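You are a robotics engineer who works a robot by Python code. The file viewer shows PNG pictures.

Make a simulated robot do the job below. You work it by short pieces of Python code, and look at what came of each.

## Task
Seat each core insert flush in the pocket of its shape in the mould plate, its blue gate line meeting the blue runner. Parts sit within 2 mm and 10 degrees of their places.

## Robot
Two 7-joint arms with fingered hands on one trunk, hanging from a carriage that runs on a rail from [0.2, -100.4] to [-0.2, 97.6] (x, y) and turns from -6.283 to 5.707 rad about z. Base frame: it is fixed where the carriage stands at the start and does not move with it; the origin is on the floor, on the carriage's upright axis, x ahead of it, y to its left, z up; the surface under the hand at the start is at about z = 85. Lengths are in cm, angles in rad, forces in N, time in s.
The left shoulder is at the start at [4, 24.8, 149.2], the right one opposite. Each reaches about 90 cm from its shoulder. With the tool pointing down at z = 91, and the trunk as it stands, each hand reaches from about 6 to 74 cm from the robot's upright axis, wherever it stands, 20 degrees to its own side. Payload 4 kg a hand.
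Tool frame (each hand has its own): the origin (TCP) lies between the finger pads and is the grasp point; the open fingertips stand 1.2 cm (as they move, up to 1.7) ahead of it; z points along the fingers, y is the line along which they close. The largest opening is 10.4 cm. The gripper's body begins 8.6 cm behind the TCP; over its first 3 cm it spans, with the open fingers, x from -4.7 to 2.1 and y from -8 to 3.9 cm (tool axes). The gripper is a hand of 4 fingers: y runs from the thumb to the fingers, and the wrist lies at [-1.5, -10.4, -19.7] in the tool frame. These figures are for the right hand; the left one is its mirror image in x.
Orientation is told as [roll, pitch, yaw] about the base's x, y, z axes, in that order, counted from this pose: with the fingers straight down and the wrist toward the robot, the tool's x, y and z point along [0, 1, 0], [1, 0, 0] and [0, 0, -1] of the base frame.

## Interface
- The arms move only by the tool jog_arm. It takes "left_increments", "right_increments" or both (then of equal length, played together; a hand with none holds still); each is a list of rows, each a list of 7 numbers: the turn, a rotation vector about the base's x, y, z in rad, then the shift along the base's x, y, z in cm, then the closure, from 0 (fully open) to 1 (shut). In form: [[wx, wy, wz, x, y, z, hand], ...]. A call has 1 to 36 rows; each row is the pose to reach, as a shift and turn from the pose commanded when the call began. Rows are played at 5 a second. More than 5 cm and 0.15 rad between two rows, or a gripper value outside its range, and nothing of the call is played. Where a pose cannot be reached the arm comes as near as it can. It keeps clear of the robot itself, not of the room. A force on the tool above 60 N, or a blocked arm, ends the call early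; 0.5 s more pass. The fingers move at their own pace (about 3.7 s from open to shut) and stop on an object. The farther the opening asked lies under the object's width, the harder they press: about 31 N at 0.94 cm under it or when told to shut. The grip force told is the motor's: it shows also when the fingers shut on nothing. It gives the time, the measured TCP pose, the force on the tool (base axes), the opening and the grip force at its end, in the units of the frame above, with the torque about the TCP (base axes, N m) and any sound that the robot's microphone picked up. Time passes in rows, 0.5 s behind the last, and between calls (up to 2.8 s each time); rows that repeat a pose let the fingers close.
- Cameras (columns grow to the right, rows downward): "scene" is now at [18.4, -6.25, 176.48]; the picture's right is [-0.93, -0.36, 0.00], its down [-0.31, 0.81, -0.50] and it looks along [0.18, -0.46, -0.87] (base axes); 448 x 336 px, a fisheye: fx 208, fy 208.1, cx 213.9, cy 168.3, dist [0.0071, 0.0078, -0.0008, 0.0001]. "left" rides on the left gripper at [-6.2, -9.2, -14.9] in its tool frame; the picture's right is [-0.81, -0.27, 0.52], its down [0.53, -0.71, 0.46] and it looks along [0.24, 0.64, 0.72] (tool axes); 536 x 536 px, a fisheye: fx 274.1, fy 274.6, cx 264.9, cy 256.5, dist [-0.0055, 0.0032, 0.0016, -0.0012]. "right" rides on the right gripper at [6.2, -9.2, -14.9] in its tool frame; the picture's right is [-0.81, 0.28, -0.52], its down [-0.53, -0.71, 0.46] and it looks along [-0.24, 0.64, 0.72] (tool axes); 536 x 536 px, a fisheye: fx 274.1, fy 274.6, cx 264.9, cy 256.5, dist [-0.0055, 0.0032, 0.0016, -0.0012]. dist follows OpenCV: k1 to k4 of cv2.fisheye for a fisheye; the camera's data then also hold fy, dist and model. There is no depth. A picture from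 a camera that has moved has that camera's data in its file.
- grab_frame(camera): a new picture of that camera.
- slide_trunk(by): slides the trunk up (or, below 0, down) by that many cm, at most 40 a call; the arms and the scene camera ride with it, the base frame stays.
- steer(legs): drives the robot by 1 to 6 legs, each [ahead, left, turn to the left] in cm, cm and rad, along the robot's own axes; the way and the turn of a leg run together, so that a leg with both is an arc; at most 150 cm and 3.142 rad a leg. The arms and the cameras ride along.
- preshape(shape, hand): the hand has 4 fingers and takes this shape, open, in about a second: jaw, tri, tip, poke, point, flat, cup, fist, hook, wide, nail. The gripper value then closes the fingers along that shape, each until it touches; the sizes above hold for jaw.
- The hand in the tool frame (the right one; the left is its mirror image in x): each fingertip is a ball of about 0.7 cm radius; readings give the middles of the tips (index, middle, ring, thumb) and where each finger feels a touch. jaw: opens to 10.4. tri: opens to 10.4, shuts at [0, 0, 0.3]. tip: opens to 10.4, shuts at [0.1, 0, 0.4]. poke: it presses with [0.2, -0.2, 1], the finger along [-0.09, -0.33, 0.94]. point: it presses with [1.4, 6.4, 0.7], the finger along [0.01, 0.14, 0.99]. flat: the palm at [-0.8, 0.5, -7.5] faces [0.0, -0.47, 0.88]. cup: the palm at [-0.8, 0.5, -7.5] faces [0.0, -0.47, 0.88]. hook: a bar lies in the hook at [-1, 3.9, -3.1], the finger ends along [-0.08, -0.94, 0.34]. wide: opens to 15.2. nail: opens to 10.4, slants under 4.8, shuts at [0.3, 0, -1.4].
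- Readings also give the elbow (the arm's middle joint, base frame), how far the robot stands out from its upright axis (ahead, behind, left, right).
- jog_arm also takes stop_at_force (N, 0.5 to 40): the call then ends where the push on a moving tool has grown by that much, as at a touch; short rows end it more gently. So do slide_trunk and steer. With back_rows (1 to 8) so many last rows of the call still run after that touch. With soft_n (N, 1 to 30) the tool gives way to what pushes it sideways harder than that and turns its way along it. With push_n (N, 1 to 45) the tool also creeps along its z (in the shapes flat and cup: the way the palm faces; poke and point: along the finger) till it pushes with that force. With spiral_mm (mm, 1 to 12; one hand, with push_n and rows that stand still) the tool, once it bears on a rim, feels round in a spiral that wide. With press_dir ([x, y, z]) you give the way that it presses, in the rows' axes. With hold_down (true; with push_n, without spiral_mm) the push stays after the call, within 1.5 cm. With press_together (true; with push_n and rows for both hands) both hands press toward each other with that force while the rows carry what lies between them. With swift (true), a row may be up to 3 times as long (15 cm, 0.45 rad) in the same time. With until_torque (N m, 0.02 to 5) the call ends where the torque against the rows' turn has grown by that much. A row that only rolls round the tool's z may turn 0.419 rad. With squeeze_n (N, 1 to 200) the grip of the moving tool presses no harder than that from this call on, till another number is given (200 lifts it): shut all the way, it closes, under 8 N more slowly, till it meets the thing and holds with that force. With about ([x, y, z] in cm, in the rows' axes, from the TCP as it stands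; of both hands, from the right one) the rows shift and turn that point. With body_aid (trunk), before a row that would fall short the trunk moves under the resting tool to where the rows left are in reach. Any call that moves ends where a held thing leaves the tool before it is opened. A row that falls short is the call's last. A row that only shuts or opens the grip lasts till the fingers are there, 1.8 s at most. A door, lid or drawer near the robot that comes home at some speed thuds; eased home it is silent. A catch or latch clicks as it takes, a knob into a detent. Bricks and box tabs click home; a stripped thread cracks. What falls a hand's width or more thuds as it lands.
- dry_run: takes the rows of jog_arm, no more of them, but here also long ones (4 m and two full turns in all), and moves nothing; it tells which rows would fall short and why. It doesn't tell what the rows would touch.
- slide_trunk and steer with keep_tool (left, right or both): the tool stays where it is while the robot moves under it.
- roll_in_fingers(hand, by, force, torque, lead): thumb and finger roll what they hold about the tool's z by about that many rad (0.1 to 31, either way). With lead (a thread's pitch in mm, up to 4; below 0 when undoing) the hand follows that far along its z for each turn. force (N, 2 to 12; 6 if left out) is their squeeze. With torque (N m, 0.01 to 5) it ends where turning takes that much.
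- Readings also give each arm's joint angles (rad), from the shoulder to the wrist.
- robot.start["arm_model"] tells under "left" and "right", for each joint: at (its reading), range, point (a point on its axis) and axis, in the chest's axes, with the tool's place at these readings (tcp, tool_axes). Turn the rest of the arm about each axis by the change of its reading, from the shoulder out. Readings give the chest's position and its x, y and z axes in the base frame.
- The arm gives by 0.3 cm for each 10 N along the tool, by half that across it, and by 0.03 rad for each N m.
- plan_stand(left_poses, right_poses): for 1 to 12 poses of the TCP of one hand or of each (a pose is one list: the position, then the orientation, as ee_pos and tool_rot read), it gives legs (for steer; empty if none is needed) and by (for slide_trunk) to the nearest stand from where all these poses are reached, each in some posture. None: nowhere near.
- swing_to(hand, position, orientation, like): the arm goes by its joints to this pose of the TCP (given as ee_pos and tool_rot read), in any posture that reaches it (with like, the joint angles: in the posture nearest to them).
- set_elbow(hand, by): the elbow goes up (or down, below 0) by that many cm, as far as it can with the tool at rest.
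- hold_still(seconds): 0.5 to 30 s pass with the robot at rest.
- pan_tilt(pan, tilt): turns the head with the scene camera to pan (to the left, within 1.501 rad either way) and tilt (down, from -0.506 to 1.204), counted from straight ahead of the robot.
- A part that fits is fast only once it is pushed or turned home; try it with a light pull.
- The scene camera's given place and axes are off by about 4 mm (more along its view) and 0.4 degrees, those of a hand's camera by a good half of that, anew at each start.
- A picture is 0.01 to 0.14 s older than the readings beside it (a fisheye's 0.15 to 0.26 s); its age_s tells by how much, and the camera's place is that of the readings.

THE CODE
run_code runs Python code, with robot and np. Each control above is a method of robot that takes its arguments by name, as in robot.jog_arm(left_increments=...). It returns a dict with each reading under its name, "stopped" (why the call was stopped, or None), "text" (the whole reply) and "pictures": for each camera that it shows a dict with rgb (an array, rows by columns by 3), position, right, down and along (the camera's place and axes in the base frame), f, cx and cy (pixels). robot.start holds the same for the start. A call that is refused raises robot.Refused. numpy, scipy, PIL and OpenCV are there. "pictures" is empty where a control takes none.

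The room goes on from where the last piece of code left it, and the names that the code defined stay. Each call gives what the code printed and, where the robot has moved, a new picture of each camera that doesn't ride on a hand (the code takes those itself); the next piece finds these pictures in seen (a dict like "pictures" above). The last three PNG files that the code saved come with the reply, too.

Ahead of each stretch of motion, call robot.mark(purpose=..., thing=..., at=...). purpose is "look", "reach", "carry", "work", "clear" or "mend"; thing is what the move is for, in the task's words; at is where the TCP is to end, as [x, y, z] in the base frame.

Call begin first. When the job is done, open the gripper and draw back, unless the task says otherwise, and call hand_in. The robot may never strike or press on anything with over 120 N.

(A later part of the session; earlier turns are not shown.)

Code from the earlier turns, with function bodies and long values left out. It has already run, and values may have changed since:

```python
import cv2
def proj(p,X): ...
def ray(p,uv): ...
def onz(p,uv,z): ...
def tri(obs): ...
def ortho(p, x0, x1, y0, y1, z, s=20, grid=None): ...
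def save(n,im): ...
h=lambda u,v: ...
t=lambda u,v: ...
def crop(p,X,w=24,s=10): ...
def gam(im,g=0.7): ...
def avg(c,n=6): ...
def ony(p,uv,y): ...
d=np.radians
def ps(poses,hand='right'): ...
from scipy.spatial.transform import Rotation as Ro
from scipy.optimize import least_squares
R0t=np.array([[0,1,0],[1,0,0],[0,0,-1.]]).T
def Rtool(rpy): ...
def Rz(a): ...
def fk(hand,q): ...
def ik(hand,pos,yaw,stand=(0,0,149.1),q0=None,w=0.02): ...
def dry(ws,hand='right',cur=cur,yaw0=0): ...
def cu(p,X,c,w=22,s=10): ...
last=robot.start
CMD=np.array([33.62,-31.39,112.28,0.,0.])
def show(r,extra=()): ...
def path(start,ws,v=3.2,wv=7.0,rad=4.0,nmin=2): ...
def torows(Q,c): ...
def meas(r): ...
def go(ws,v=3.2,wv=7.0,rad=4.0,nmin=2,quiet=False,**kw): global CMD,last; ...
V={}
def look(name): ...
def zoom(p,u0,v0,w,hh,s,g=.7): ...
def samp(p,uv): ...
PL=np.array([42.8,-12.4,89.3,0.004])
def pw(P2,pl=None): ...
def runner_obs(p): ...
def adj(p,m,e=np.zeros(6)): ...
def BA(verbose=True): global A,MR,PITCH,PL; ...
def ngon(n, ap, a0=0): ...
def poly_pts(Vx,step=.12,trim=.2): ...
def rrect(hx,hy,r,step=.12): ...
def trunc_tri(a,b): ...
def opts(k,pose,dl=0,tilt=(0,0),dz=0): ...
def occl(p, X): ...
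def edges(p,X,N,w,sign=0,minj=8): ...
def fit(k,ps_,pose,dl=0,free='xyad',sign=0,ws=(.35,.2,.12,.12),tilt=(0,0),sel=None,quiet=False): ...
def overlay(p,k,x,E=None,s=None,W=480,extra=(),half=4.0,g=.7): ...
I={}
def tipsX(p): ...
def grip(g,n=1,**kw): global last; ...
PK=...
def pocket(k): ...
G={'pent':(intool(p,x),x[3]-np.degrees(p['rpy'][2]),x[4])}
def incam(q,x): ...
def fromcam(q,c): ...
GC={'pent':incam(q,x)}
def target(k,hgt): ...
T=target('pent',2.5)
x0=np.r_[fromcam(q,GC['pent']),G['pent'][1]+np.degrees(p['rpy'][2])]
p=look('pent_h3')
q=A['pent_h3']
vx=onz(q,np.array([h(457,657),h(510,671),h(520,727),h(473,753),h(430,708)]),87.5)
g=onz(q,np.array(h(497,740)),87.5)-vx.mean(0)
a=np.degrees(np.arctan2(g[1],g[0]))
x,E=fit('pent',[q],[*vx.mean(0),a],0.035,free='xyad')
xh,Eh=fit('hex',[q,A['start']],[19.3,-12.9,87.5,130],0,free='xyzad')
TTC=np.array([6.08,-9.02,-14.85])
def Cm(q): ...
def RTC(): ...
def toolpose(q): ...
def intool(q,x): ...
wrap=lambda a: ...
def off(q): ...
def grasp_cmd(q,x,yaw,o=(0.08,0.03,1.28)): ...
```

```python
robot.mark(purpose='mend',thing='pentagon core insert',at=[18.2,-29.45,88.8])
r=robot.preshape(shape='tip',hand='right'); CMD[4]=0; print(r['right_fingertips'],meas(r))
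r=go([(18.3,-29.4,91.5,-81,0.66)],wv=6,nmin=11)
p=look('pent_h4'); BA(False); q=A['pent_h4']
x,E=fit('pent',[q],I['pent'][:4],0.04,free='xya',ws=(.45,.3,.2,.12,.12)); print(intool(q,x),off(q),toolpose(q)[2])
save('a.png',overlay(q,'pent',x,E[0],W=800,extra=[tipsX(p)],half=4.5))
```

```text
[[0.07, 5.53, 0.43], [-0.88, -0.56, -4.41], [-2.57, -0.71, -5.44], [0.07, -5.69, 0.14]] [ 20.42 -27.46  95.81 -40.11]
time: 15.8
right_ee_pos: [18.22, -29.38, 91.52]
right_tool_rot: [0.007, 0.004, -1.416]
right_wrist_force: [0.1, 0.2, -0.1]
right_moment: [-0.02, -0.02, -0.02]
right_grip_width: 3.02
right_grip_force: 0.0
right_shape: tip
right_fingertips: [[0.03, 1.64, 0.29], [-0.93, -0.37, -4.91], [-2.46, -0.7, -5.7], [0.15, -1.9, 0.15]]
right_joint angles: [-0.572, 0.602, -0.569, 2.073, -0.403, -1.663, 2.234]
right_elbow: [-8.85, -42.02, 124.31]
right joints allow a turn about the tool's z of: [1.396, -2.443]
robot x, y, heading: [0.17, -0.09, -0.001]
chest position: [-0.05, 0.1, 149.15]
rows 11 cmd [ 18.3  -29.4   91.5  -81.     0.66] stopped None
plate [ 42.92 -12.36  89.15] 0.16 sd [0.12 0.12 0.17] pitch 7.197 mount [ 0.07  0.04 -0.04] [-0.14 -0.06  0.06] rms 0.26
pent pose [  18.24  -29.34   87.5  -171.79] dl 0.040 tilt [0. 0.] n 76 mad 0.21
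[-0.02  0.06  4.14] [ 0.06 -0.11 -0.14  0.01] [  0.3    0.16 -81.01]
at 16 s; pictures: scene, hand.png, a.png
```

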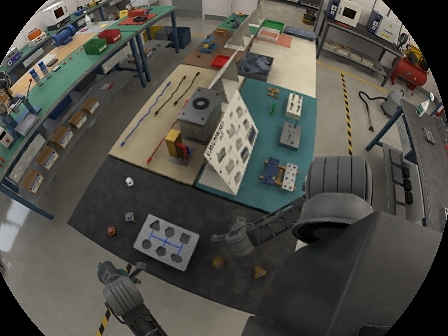

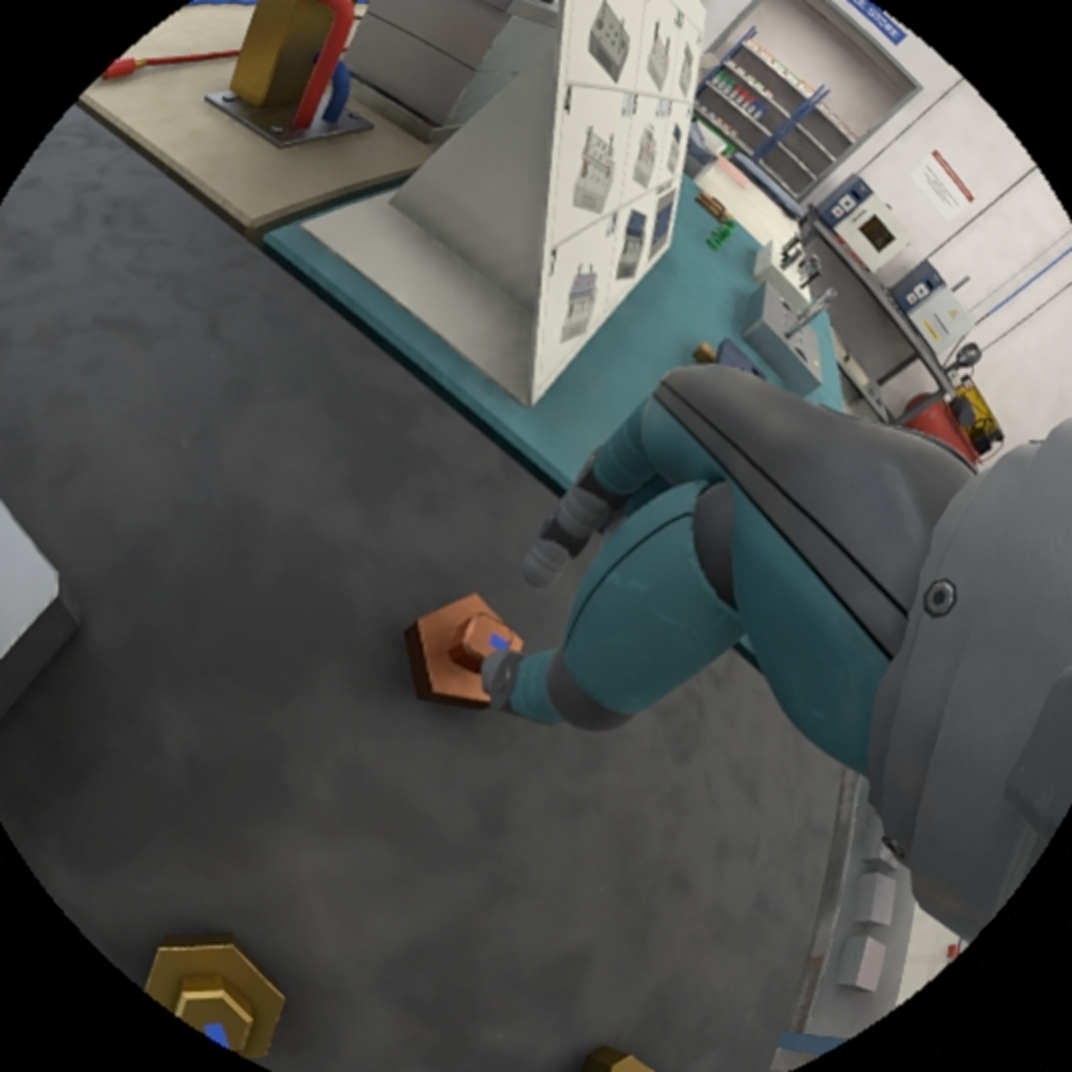

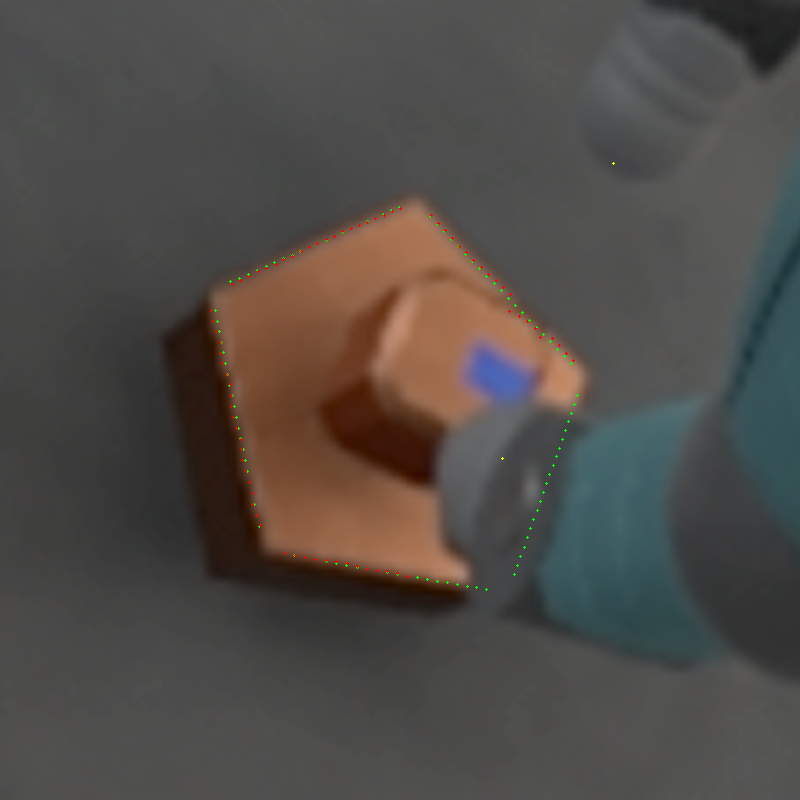

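```python
I['pent']=x
OG=(0.08,-0.08,1.25)
c=grasp_cmd(q,x,-81.5,OG); print(c)
r=go([(*c,0.70)],v=1.2,quiet=True); print(last['right_wrist_force'])
p=look('pent_pre3'); BA(False); q=A['pent_pre3']
x,E=fit('pent',[q],I['pent'][:4],0.04,free='xya'); o=intool(q,x); print(o)
assert abs(o[0]-OG[0])<.25 and abs(o[1]-OG[1])<.3
r=grip(1.0,1,squeeze_n=18)
p=look('pent_grip3'); BA(False); q=A['pent_grip3']
xg,E=fit('pent',[q],x[:4],0.04,free='xya'); print(intool(q,xg))
save('a.png',overlay(q,'pent',xg,E[0],W=800,extra=[tipsX(p),opts('pent',xg[:4],xg[4],dz=-1.65)[0]],half=4.5))
```

```text
[ 18.24 -29.54  88.61 -81.49]
rows 6 cmd [ 18.24 -29.54  88.61 -81.49   0.7 ] stopped None
[0.6, 0.2, -0.7]
plate [ 42.92 -12.36  89.15] 0.16 sd [0.12 0.12 0.17] pitch 7.197 mount [ 0.07  0.04 -0.04] [-0.14 -0.06  0.06] rms 0.26
pent pose [  18.19  -29.25   87.5  -171.01] dl 0.040 tilt [0. 0.] n 51 mad 0.14
[0.07 0.08 1.23]
time: 18.8
right_ee_pos: [18.08, -29.31, 88.49]
right_tool_rot: [0.003, 0.004, -1.422]
right_wrist_force: [-0.5, 0.6, -0.2]
right_mean force: [-0.03, -0.15, 0.02]
right_moment: [-0.02, -0.04, 0.02]
right_grip_width: 1.28
right_grip_force: 18.3
right_shape: tip
right_fingertips: [[0.42, 1.27, 0.4], [-0.89, -0.4, -5.29], [-2.48, -0.66, -5.99], [-0.13, -1.51, 0.17]]
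right_touch: [[0.3, 0.82, 0.41], -, -, [-0.14, -1.04, 0.19]]
right_joint angles: [-0.548, 0.562, -0.581, 1.969, -0.419, -1.602, 2.258]
right_elbow: [-8.77, -40.61, 123.54]
right joints allow a turn about the tool's z of: [1.745, -6.283]
robot x, y, heading: [0.17, -0.09, -0.001]
chest position: [-0.05, 0.09, 149.15]
plate [ 42.92 -12.36  89.15] 0.16 sd [0.12 0.12 0.17] pitch 7.197 mount [ 0.07  0.04 -0.04] [-0.14 -0.06  0.06] rms 0.26
pent pose [  18.27  -29.14   87.5  -157.9 ] dl 0.040 tilt [0. 0.] n 57 mad 0.14
[ 0.18 -0.    1.21]
at 19 s; pictures: scene, hand.png, a.png
```

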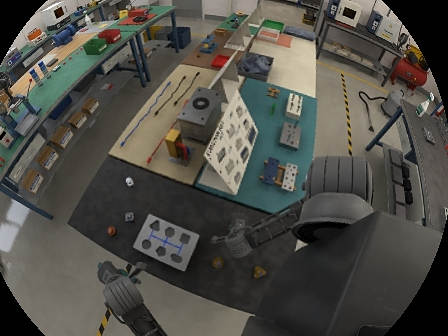

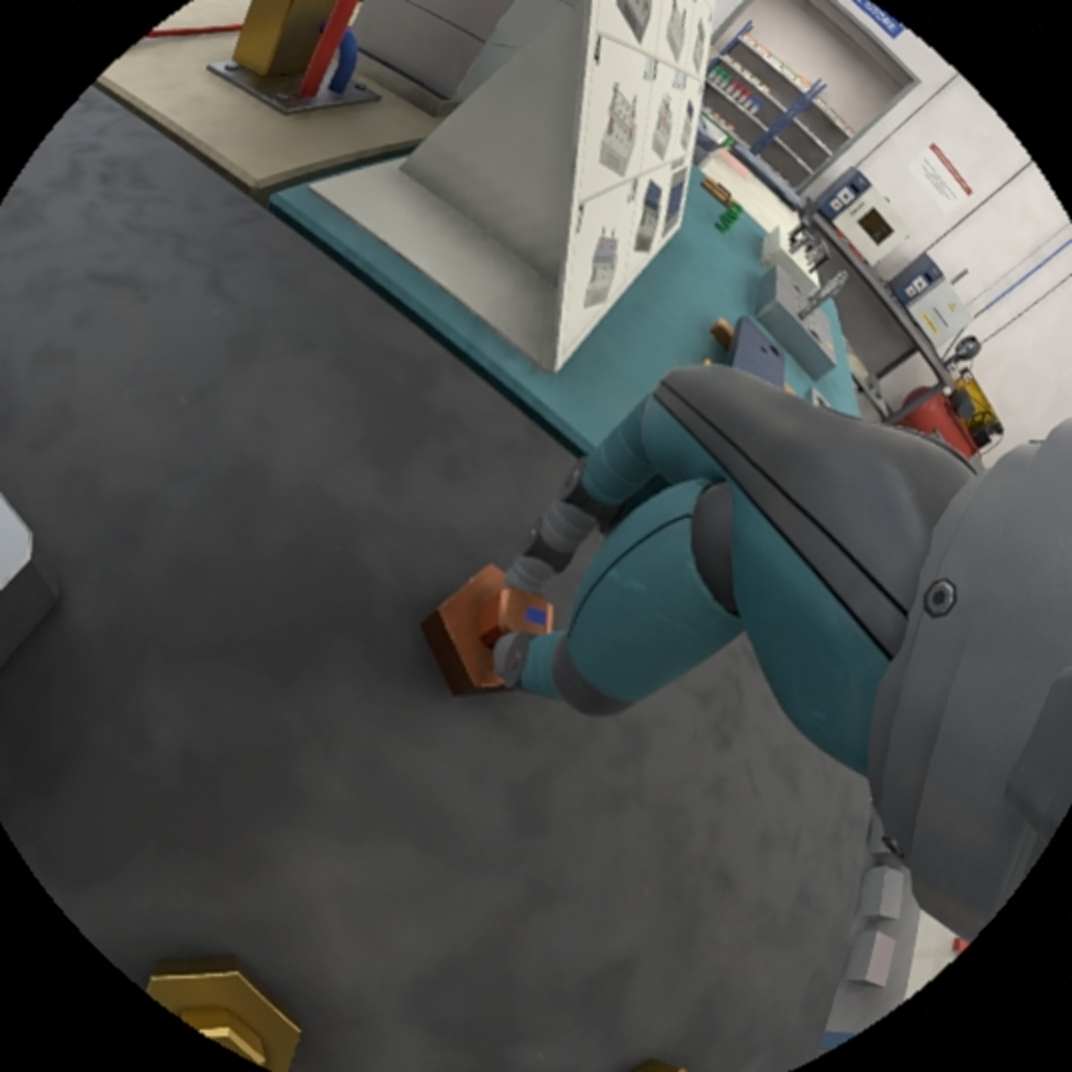

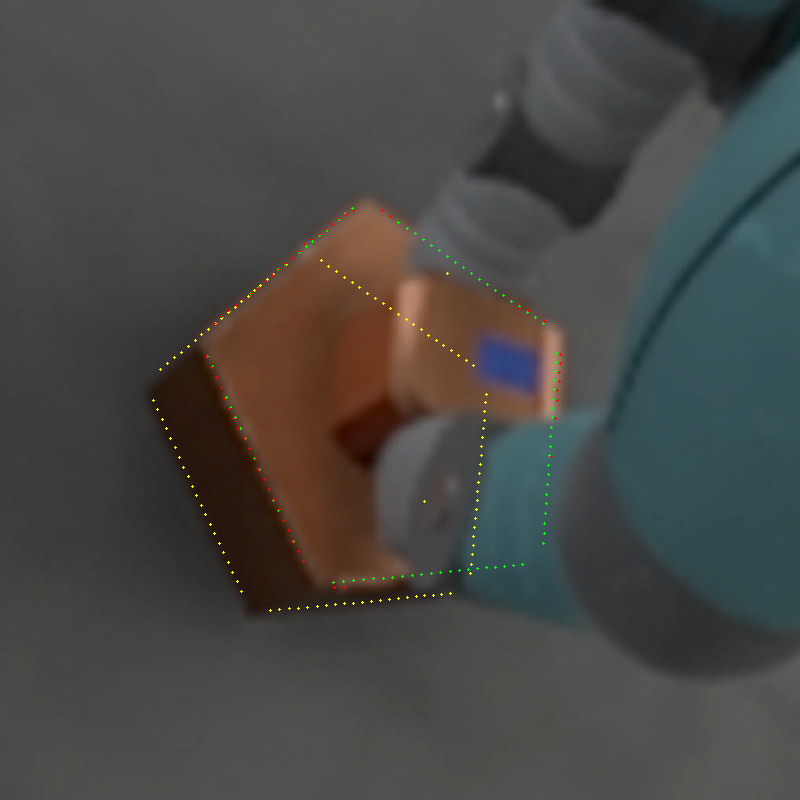

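```python
robot.mark(purpose='carry',thing='pentagon core insert',at=[42.9,-7.75,90.4])
r=go([(*CMD[:2],92.0,CMD[3],1)],v=0.9,squeeze_n=10)
p=look('pent_lift'); BA(False); q=A['pent_lift']
def ridges(k,p,x):
    pass
def fitheld(k,q,x0,free='xya',ws=(.35,.2,.12,.12),TH=1.6,prior=None,quiet=False):
    # top outline + visible lower edge; x = x,y,z,yaw,dl,tiltx,tilty
    x=np.array(x0,float); idx=['xyzadpq'.index(c) for c in free]
    def model(y):
        X1,N1=opts(k,y[:4],y[4],y[5:7]); X2,N2=opts(k,y[:4],y[4],y[5:7],dz=-TH)
        return np.r_[X1,X2],np.r_[N1,N2]
    for w in ws:
        X,N=model(x); n=len(X)//2
        uv,ok=edges(q,X,N,w,minj=5)
        vd=q['position']-X; vd/=np.linalg.norm(vd,axis=1)[:,None]; fac=(vd*N).sum(1)
        ok[n:]&=fac[n:]>.25
        ok[:n]&=(fac[:n]>.2)|(fac[:n]<0.0)
        # behind the boss
        for hh in (.5,1,1.6):
            Y=X[:n]+vd[:n]*(hh/vd[:n,2])[:,None]; ok[:n]&=np.linalg.norm(Y[:,:2]-x[:2],axis=1)>BR.get(k,1.25)
        ok&=proj(q,X)[:,0]<278
        def f(u):
            y=x.copy(); y[idx]=u; X,N=model(y); T=np.cross([0,0,1],N)
            a=proj(q,X); tt=proj(q,X+.01*T)-a; tt/=np.linalg.norm(tt,axis=1)[:,None]
            return np.r_[((uv-a)[:,0]*tt[:,1]-(uv-a)[:,1]*tt[:,0])[ok],(y-x0)/np.array([2,2,.5,40,.1,.08,.08])]
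        s=least_squares(f,x[idx],loss='cauchy',f_scale=.35 if w<.15 else .9); x[idx]=s.x
    if not quiet: print(k,'held',x[:4],'dl %.3f'%x[4],'tilt',np.degrees(x[5:7]),'n',ok[:n].sum(),ok[n:].sum(),'mad %.2f'%np.median(abs(s.fun)))
    return x,(uv,ok)
BR={'hex':1.4,'sq':1.45,'oval':1.4}
def carry_pose(qa,xa,qb):
    Rr=Cm(qb)@Cm(qa).T; x=np.array(xa,float); x[:3]=qb['position']+Rr@(xa[:3]-qa['position'])
    Rm=Rr@cv2.Rodrigues(np.array([xa[5],xa[6],0.]))[0]@Rz(d(xa[3])); zz=Rm[:,2]
    x[5:7]=np.cross([0,0,1],zz)[:2]; x[3]=np.degrees(np.arctan2(Rm[1,0]-Rm[0,1],Rm[0,0]+Rm[1,1])); return x
def ovh(q,k,x,E=None,TH=1.6,extra=(),**kw): return overlay(q,k,x,E,extra=[opts(k,x[:4],x[4],x[5:7],dz=-TH)[0],*extra],**kw)
xa,Ea=fitheld('pent',A['pent_pre3'],x,'xyapq')
xa,Ea=fitheld('pent',A['pent_grip3'],xg,'xyapq')
x0=carry_pose(A['pent_grip3'],xg,q); print(x0)
xb,E=fitheld('pent',q,x0,'xyapq')
save('a.png',np.hstack([ovh(A['pent_grip3'],'pent',xa,Ea,W=700),ovh(q,'pent',xb,E,W=700)]))
```

```text
time: 20.7
right_ee_pos: [18.18, -29.39, 92.02]
right_tool_rot: [0.003, 0.004, -1.422]
right_wrist_force: [0.5, 0.2, -3.1]
right_moment: [0.0, 0.0, -0.03]
right_grip_width: 1.16
right_grip_force: 10.9
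right_shape: tip
right_fingertips: [[0.13, 1.24, 0.45], [-0.9, -0.26, -5.85], [-2.43, -0.46, -6.52], [0.04, -1.6, 0.26]]
right_touch: [[0.13, 0.8, 0.41], -, -, [0.1, -0.96, 0.33]]
right_joint angles: [-0.581, 0.604, -0.562, 2.093, -0.403, -1.677, 2.234]
right_elbow: [-9.07, -41.86, 124.33]
right joints allow a turn about the tool's z of: [1.222, -2.443]
robot x, y, heading: [0.17, -0.09, -0.001]
chest position: [-0.05, 0.1, 149.15]
rows 7 cmd [ 18.24 -29.54  92.   -81.49   1.  ] stopped None
plate [ 42.92 -12.36  89.15] 0.16 sd [0.12 0.12 0.17] pitch 7.197 mount [ 0.07  0.04 -0.04] [-0.14 -0.06  0.06] rms 0.26
pent held [  18.2  -29.2   87.5 -171.2] dl 0.040 tilt [ 1.86 -0.8 ] n 46 27 mad 0.13
pent held [  18.53  -29.23   87.5  -159.27] dl 0.040 tilt [4.29 0.92] n 26 21 mad 0.10
[  18.37  -29.19   90.94 -157.98    0.04   -0.      0.  ]
pent held [  18.3   -29.06   90.94 -174.38] dl 0.040 tilt [ 2.12 -0.73] n 49 34 mad 0.14
at 21 s; pictures: scene, hand.png, a.png
```

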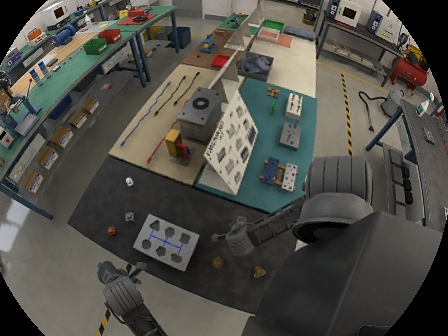

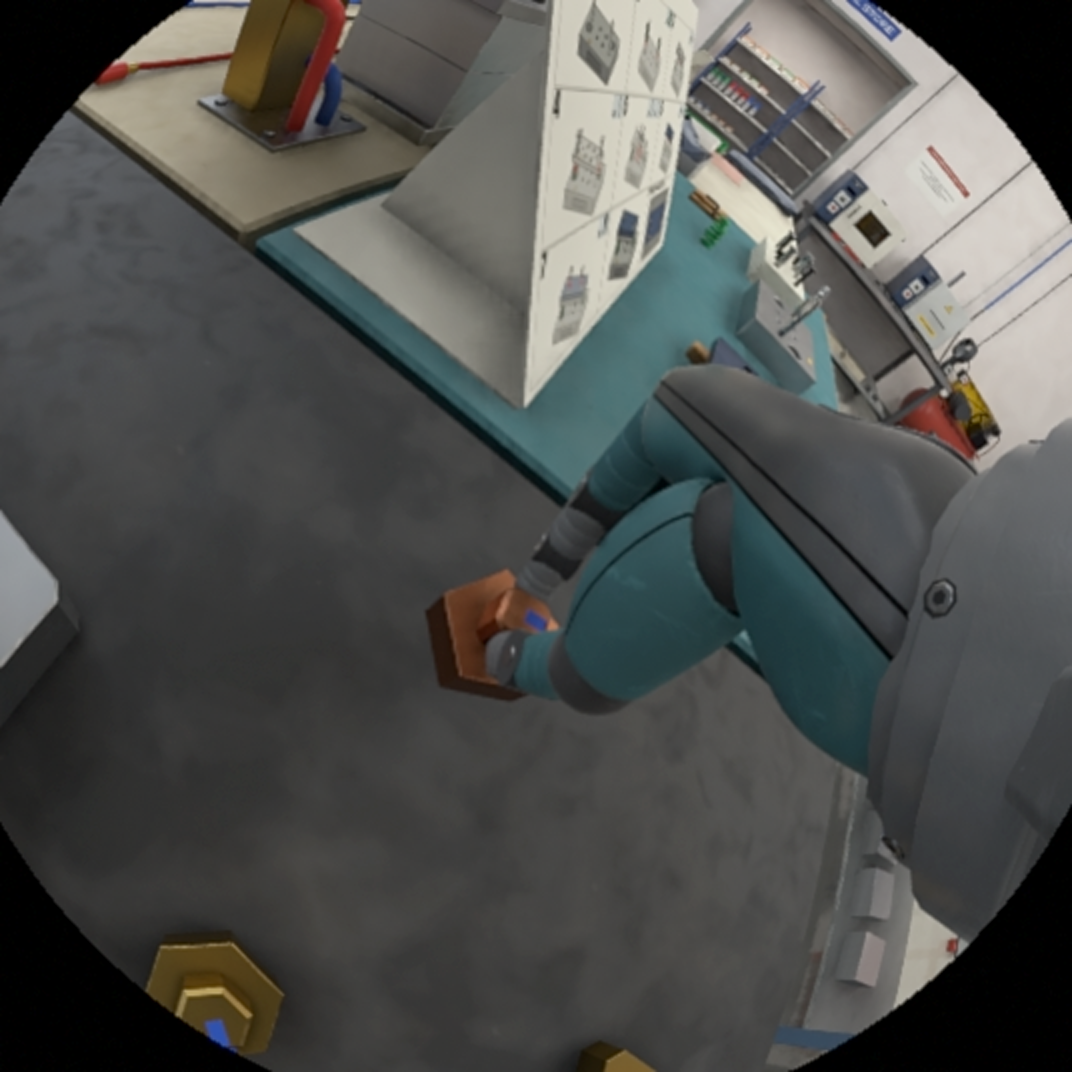

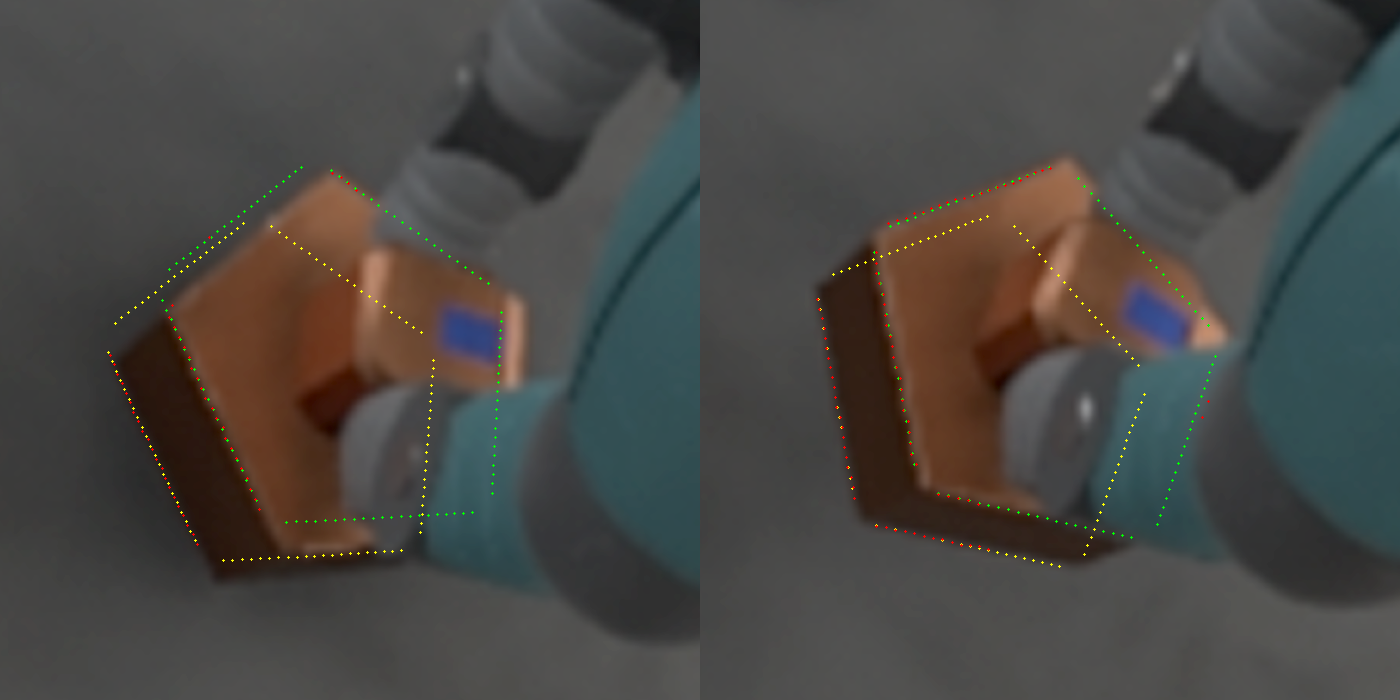

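```python
xa,Ea=fitheld('pent',A['pent_pre3'],x,'xyapq',TH=1.5)
x0=xb.copy(); x0[2]-=0.08; x0[5:]=0
xb,E=fitheld('pent',q,x0,'xya',TH=1.5)
G['pent']=(intool(q,xb),wrap(xb[3]-toolpose(q)[2][2]),xb[4]); print(G['pent'])
T=target('pent',2.5); print(T)
r=go([(*CMD[:2],95,CMD[3]+5,1),(*T[:2],95,T[3],1),T],v=2.4,wv=7,rad=2.5)
p=look('pent_over'); BA(); qa=A['pent_lift']; q=A['pent_over']
x0=carry_pose(qa,xb,q); x0[5:]=0
xt,E=fitheld('pent',q,x0,'xyapq',TH=1.5)
xc,E=fitheld('pent',q,x0,'xya',TH=1.5); print(x0,pocket('pent'),toolpose(q)[2])
save('a.png',ovh(q,'pent',xc,E,TH=1.5,W=1000,extra=[opts('pent',pocket('pent'),0.1)[0]],half=5))
```

```text
pent held [  18.22  -29.16   87.5  -169.57] dl 0.040 tilt [ 0.63 -4.94] n 43 21 mad 0.15
pent held [  18.33  -29.05   90.86 -175.36] dl 0.040 tilt [0. 0.] n 43 34 mad 0.31
(array([ 0.16, -0.15,  1.29]), np.float64(-93.86930957184812), np.float64(0.04))
[43.08 -7.9  92.94  4.03  1.  ]
time: 24.9
right_ee_pos: [43.07, -7.92, 92.92]
right_tool_rot: [0.002, 0.001, 0.074]
right_wrist_force: [0.3, 0.0, -1.9]
right_moment: [0.04, -0.03, 0.04]
right_grip_width: 1.15
right_grip_force: 10.0
right_shape: tip
right_fingertips: [[0.13, 1.24, 0.45], [-0.9, -0.26, -5.85], [-2.43, -0.46, -6.52], [0.06, -1.56, 0.26]]
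right_touch: [[0.1, 0.82, 0.42], -, -, [0.12, -0.94, 0.23]]
right_joint angles: [0.211, 0.485, -1.005, 1.728, -0.122, -1.063, 1.072]
right_elbow: [12.23, -37.66, 120.08]
right joints allow a turn about the tool's z of: [1.047, -3.665]
robot x, y, heading: [0.17, -0.09, -0.001]
chest position: [-0.07, 0.09, 149.16]
rows 19 cmd [43.08 -7.9  92.94  4.03  1.  ] stopped None
start 92 [-0.05  0.02  0.01] [0.03 0.05 0.01]
pent_hover 72 [ 0.05  0.04 -0.03] [0.01 0.07 0.02]
L0 92 [ 0.19 -0.06 -0.09] [-0.04 -0.1   0.15]
S0 19 [-0.04 -0.04  0.08] [-0.08 -0.01 -0.01]
pent_pre 69 [0.04 0.01 0.01] [ 0. -0.  0.]
pent_pre2 53 [-0.04  0.02 -0.02] [ 0.   -0.03  0.04]
pent_grip 57 [0.   0.05 0.01] [0.03 0.01 0.06]
pent_h3 92 [-0.06 -0.22  0.  ] [-0.07 -0.04 -0.22]
pent_over 39 [ 0.04 -0.02  0.02] [-0.02 -0.02  0.03]
plate [ 42.87 -12.39  89.12] 0.3 sd [0.12 0.12 0.17] pitch 7.199 mount [0.2  0.08 0.  ] [-0.09 -0.16 -0.08] rms 0.26
pent held [ 42.73  -8.01  91.69 -84.11] dl 0.040 tilt [3.1  1.35] n 42 21 mad 0.09
pent held [ 42.78  -8.03  91.69 -84.91] dl 0.040 tilt [0. 0.] n 43 19 mad 0.16
[ 42.66  -7.79  91.69 -89.73   0.04   0.     0.  ] [ 42.84  -7.79  89.12 -89.7 ] [0.05 0.03 4.15]
at 25 s; pictures: scene, hand.png, a.png
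```

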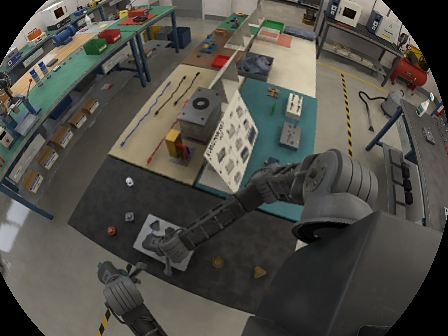

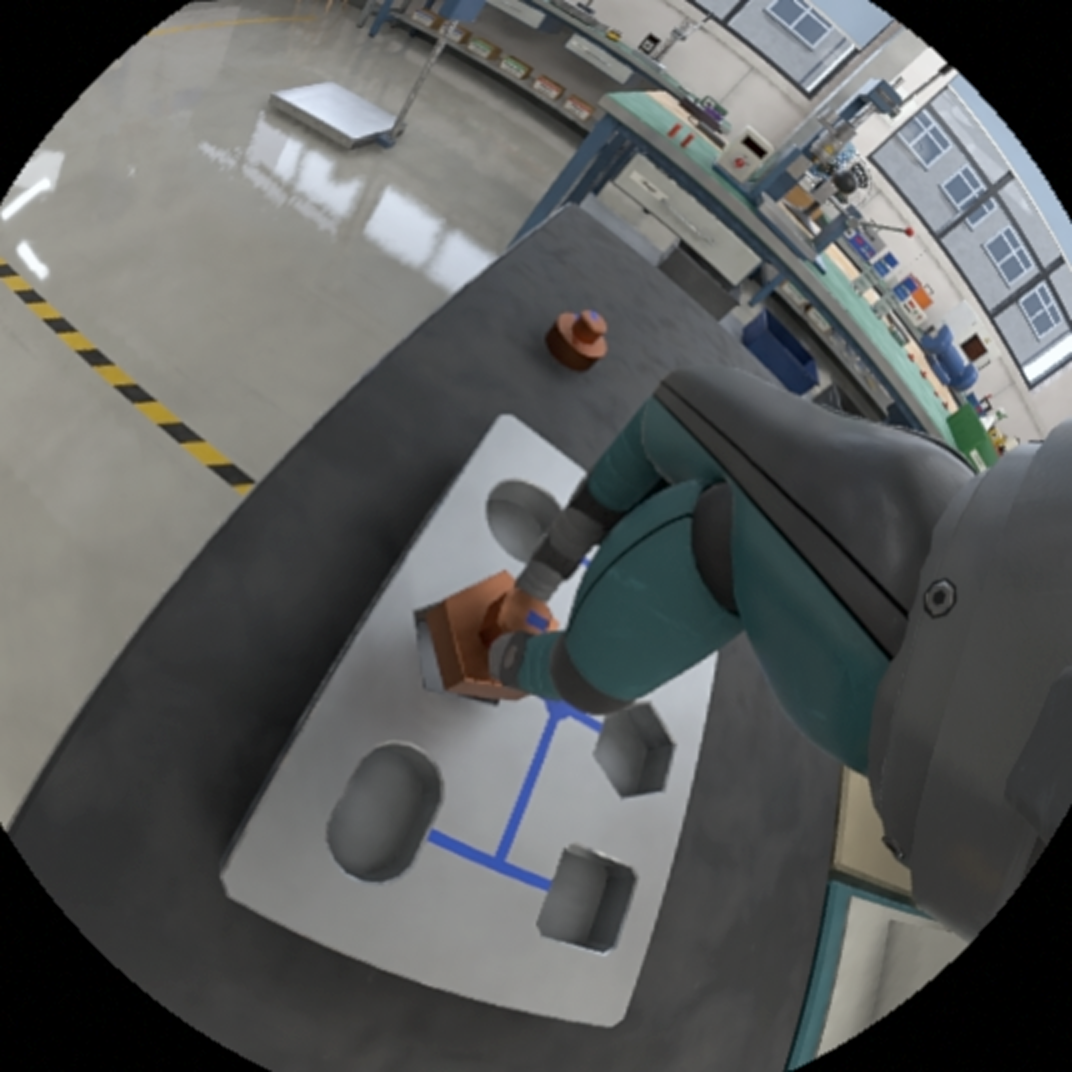

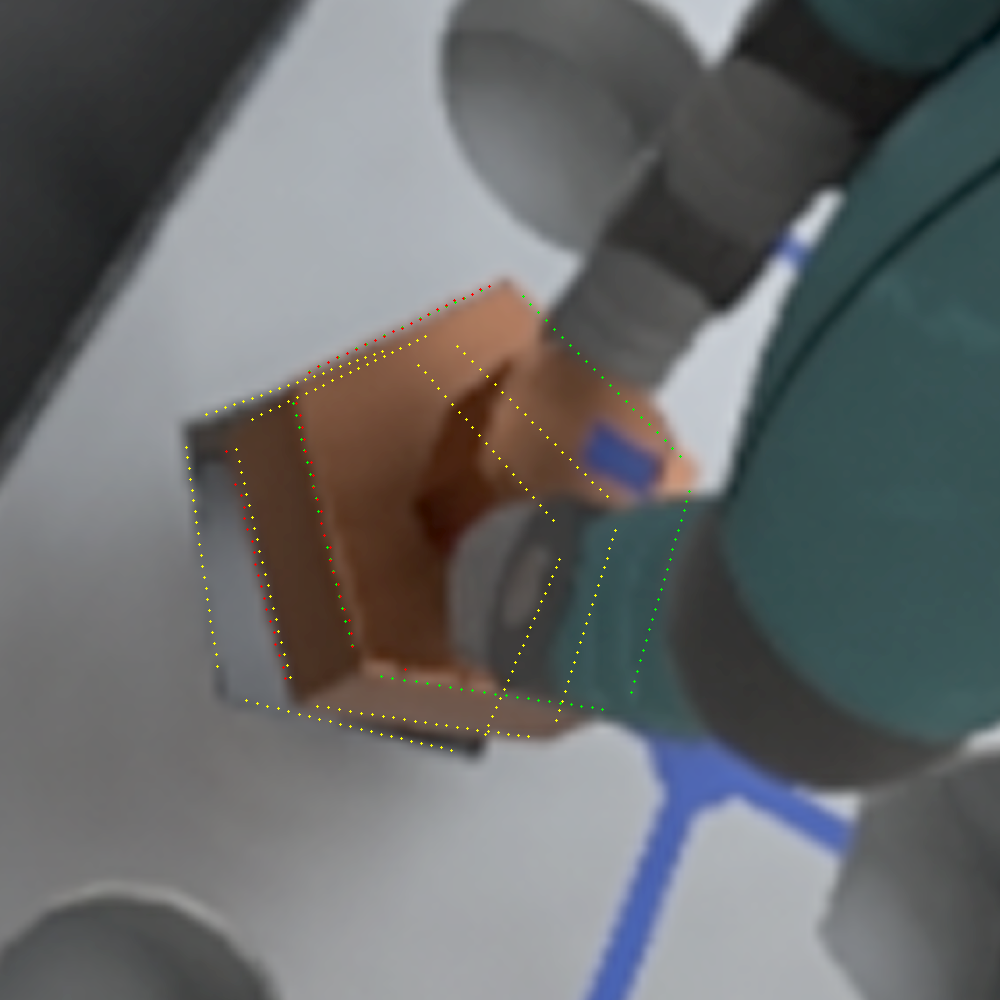

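```python
def plate_ov(q,s=50,x0=29.5,x1=56,y0=-21.5,y1=-3.2,dl=.1):
    im=gam(ortho(q,x0,x1,y0,y1,PL[2],s)).copy()
    def dots(X,col):
        for X_ in X: cv2.circle(im,(int(round((X_[0]-x0)*s-.5)),int(round((y1-X_[1])*s-.5))),1,col,-1)
    for k in PK: dots(opts(k,pocket(k),dl)[0][::2],(255,255,0))
    dots(opts(rrect(12.5,8.5,.6,.4),[*PL[:3],np.degrees(PL[3])])[0],(255,255,0))
    dots(pw([(a,0) for a in np.arange(-7.2,7.3,.4)]+[(xx,a) for xx in (-7.2,0,7.2) for a in np.arange(-2.4,2.5,.4)]),(255,255,0))
    return im
save('a.png',plate_ov(q))
def ticks(im,u0,v0,s):
    for u in range(int(np.ceil(u0/5)*5),int(u0+im.shape[1]/s),5):
        cv2.line(im,(int((u-u0)*s),0),(int((u-u0)*s),6),(255,255,0),1); cv2.putText(im,str(u),(int((u-u0)*s)-10,18),0,.35,(255,255,0),1)
    for v in range(int(np.ceil(v0/5)*5),int(v0+im.shape[0]/s),5):
        cv2.line(im,(0,int((v-v0)*s)),(6,int((v-v0)*s)),(255,255,0),1); cv2.putText(im,str(v),(8,int((v-v0)*s)+4),0,.35,(255,255,0),1)
    return im
save('b.png',np.hstack([ticks(zoom(A[n],205,278,80,78,10),205,278,10) for n in ('pent_pre3','pent_over')]))
```

```text
at 25 s; pictures: a.png, b.png
```

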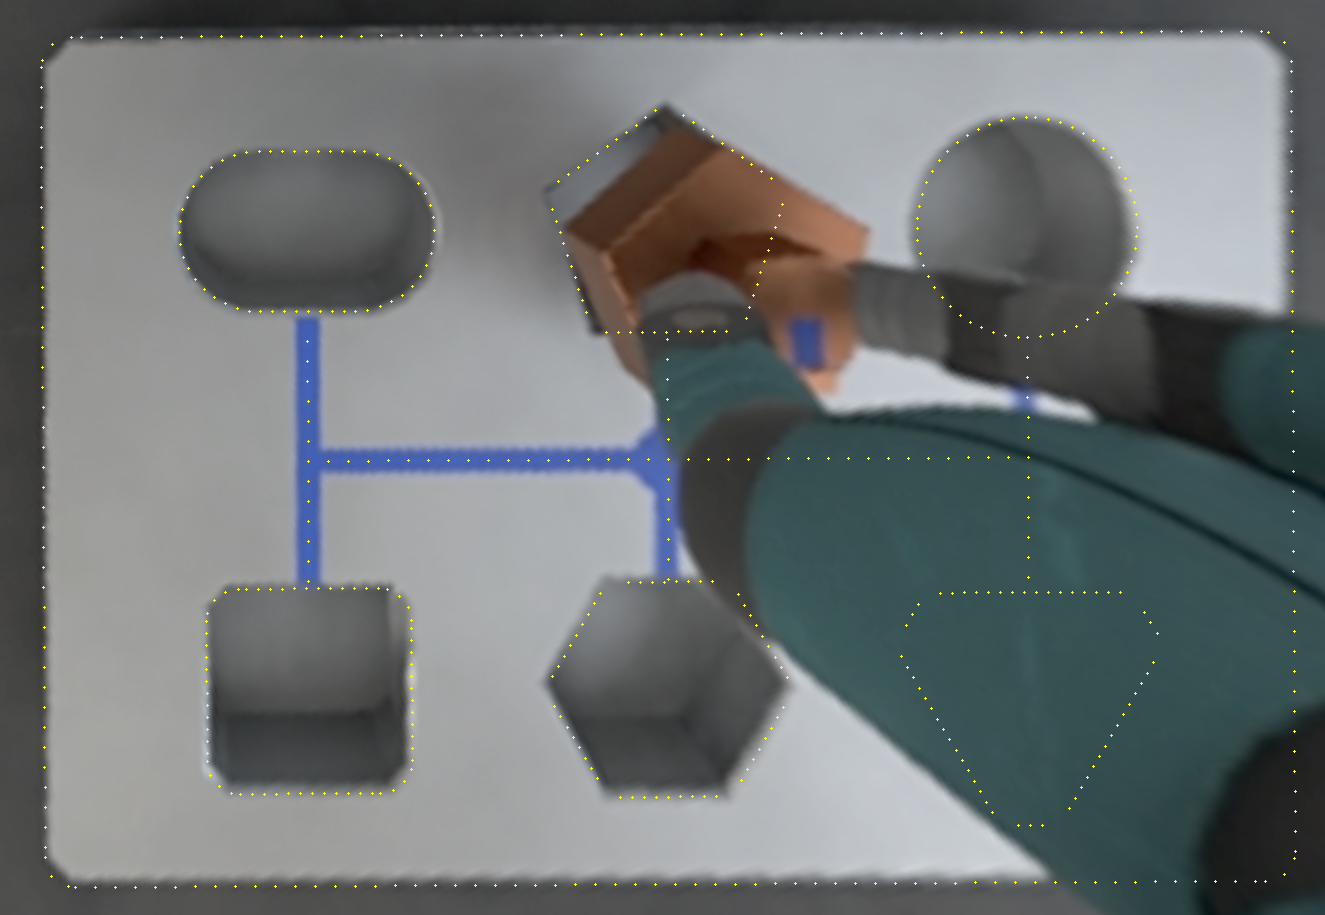

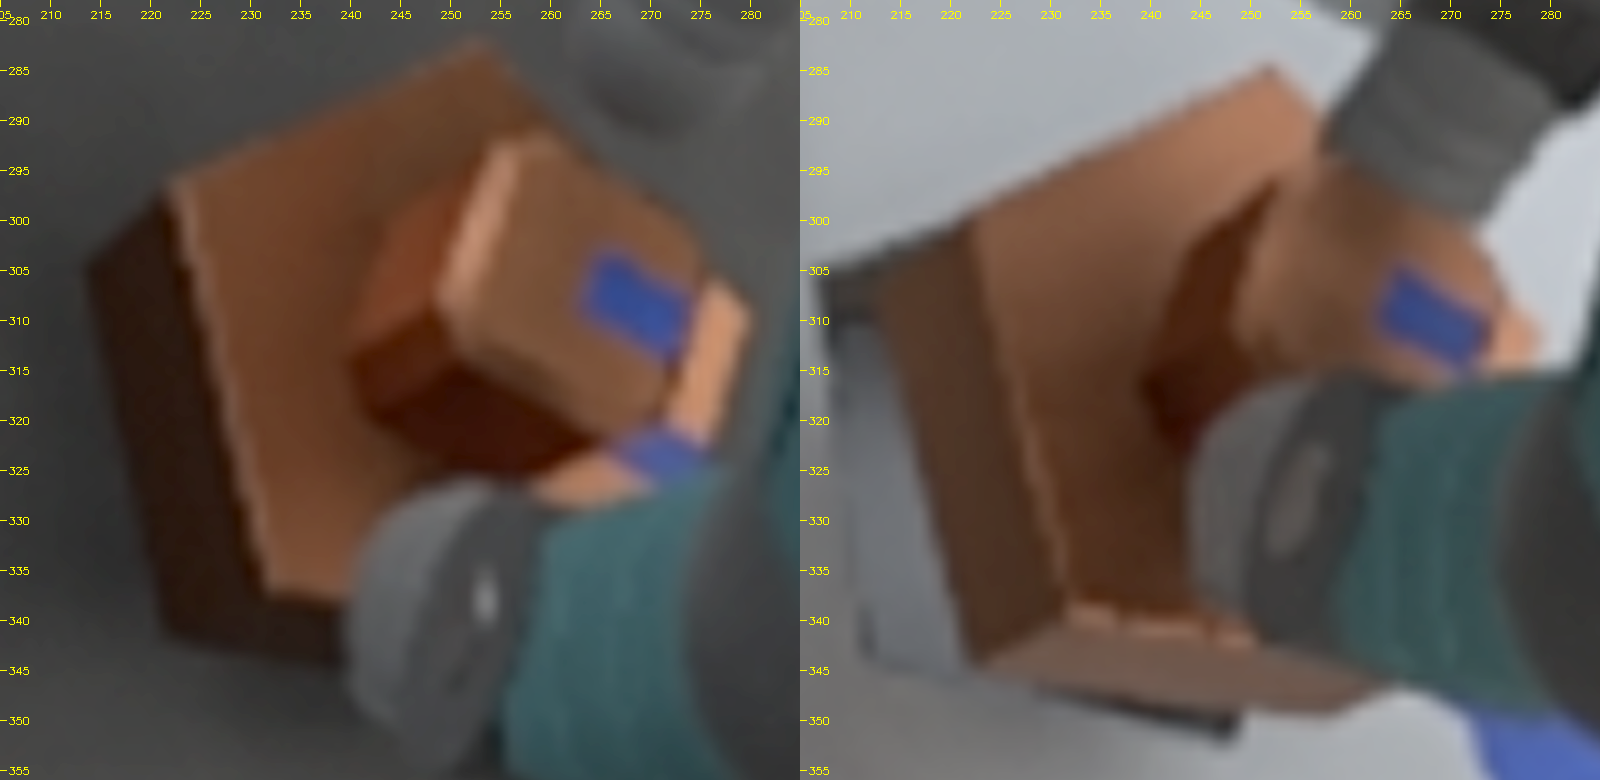

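```python
c=CMD.copy(); c[0]+=0.09; c[1]+=0.20; c[3]-=4.8
zs=CMD[2]-(xc[2]-PL[2]); print(zs)
r=go([(c[0],c[1],CMD[2]-.35,c[3],1),(c[0],c[1],zs-.1,c[3],1)],v=.25,wv=3,rad=.1,stop_at_force=5)
p=look('pent_in'); BA(False); qa=A['pent_over']; q=A['pent_in']
x0=carry_pose(qa,xc,q); x0[5:]=0; print(x0,pocket('pent'))
save('a.png',ovh(q,'pent',x0,None,TH=1.5,W=1000,extra=[opts('pent',pocket('pent'),0.1)[0]],half=5))
```

```text
90.37679553693427
time: 27.1
right_ee_pos: [43.1, -7.7, 91.97]
right_tool_rot: [0.003, 0.003, -0.013]
right_wrist_force: [0.6, -0.1, -2.9]
right_moment: [0.0, -0.04, 0.01]
right_grip_width: 1.29
right_grip_force: 9.8
right_shape: tip
right_fingertips: [[0.07, 1.28, 0.37], [-0.9, -0.26, -5.85], [-2.43, -0.46, -6.52], [-0.02, -1.4, 0.38]]
right_touch: [[-0.06, 0.7, 0.4], -, -, [0.01, -0.97, 0.35]]
right_joint angles: [0.19, 0.435, -0.99, 1.681, -0.182, -1.094, 1.138]
right_elbow: [11.44, -36.08, 119.32]
right joints allow a turn about the tool's z of: [1.047, -1.222]
robot x, y, heading: [0.17, -0.09, -0.001]
chest position: [-0.06, 0.09, 149.16]
stopped in row 8 (right hand): the force on the tool changed by as much as was asked; the commanded pose now lies on the row's line, as far along as the tool got
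rows 14 cmd [43.1  -7.7  91.97 -0.74  1.  ] stopped stopped in row 8 (right hand): the force on the tool changed by as much as was asked; the commanded pose now lies on the row's line, as far along as the tool got
plate [ 42.86 -12.39  89.17] 0.27 sd [0.12 0.12 0.16] pitch 7.191 mount [ 0.16  0.05 -0.  ] [-0.08 -0.14 -0.03] rms 0.27
[ 42.79  -7.63  90.65 -89.68   0.04   0.     0.  ] [ 42.84  -7.79  89.17 -89.73]
at 27 s; pictures: scene, hand.png, a.png
```

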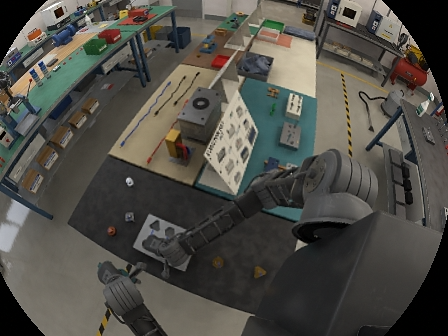

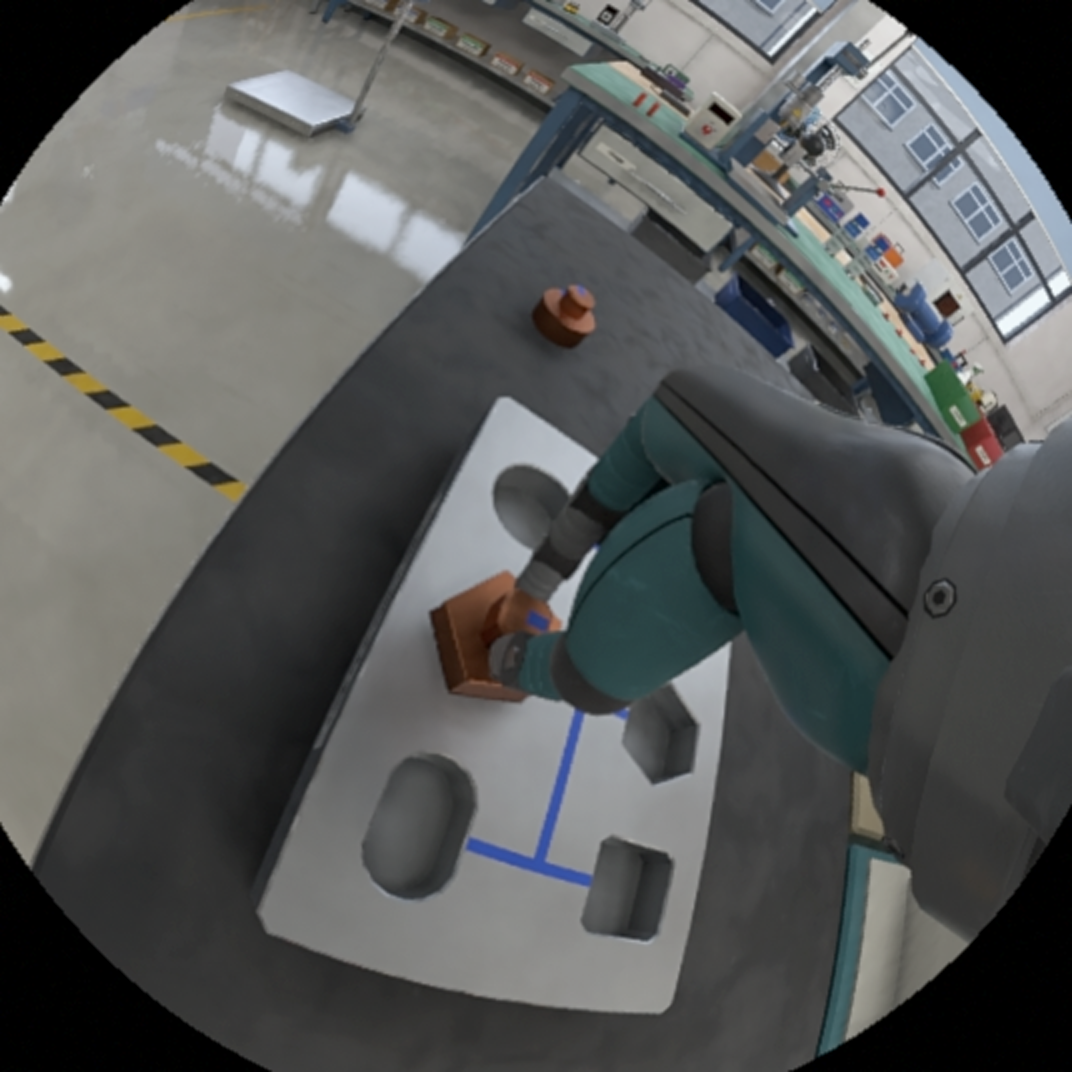

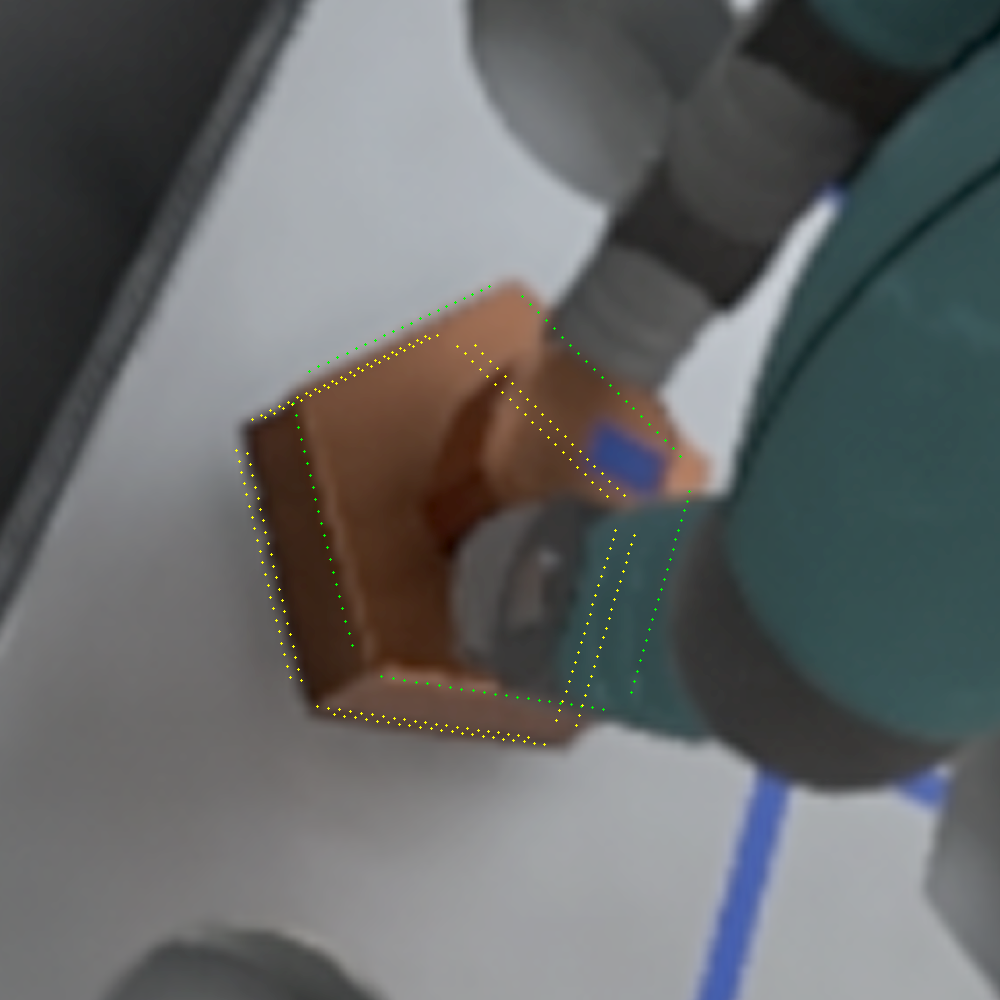

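```python
c=CMD.copy()
r=go([(c[0]+.02,c[1]-.08,c[2]-.3,c[3],1),(c[0]+.02,c[1]-.08,c[2]-1.75,c[3],1)],v=.28,wv=3,rad=.1,stop_at_force=10)
p=look('pent_in2'); BA(False); qa=A['pent_over']; q=A['pent_in2']
x0=carry_pose(qa,xc,q); x0[5:]=0; print(x0,pocket('pent'))
save('a.png',overlay(q,'pent',np.r_[pocket('pent'),.1,0,0],W=1000,half=5))
```

```text
time: 29.1
right_ee_pos: [43.17, -7.72, 90.26]
right_tool_rot: [0.003, 0.003, -0.013]
right_wrist_force: [0.5, -1.0, -2.7]
right_moment: [-0.01, -0.02, -0.02]
right_grip_width: 1.3
right_grip_force: 10.1
right_shape: tip
right_fingertips: [[0.07, 1.28, 0.37], [-0.9, -0.26, -5.85], [-2.43, -0.46, -6.52], [-0.02, -1.4, 0.38]]
right_touch: [[0.05, 0.88, 0.37], -, -, [-0.03, -1.04, 0.32]]
right_joint angles: [0.185, 0.419, -0.993, 1.625, -0.201, -1.051, 1.152]
right_elbow: [11.5, -35.63, 119.34]
right joints allow a turn about the tool's z of: [1.047, -1.222]
robot x, y, heading: [0.17, -0.09, -0.001]
chest position: [-0.06, 0.09, 149.17]
rows 9 cmd [43.12 -7.78 90.22 -0.74  1.  ] stopped None
plate [ 42.87 -12.39  89.14] 0.26 sd [0.12 0.12 0.16] pitch 7.197 mount [ 0.18  0.07 -0.01] [-0.1  -0.14 -0.05] rms 0.27
[ 42.8   -7.77  88.98 -89.72   0.04   0.     0.  ] [ 42.85  -7.79  89.14 -89.74]
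at 29 s; pictures: scene, hand.png, a.png
```

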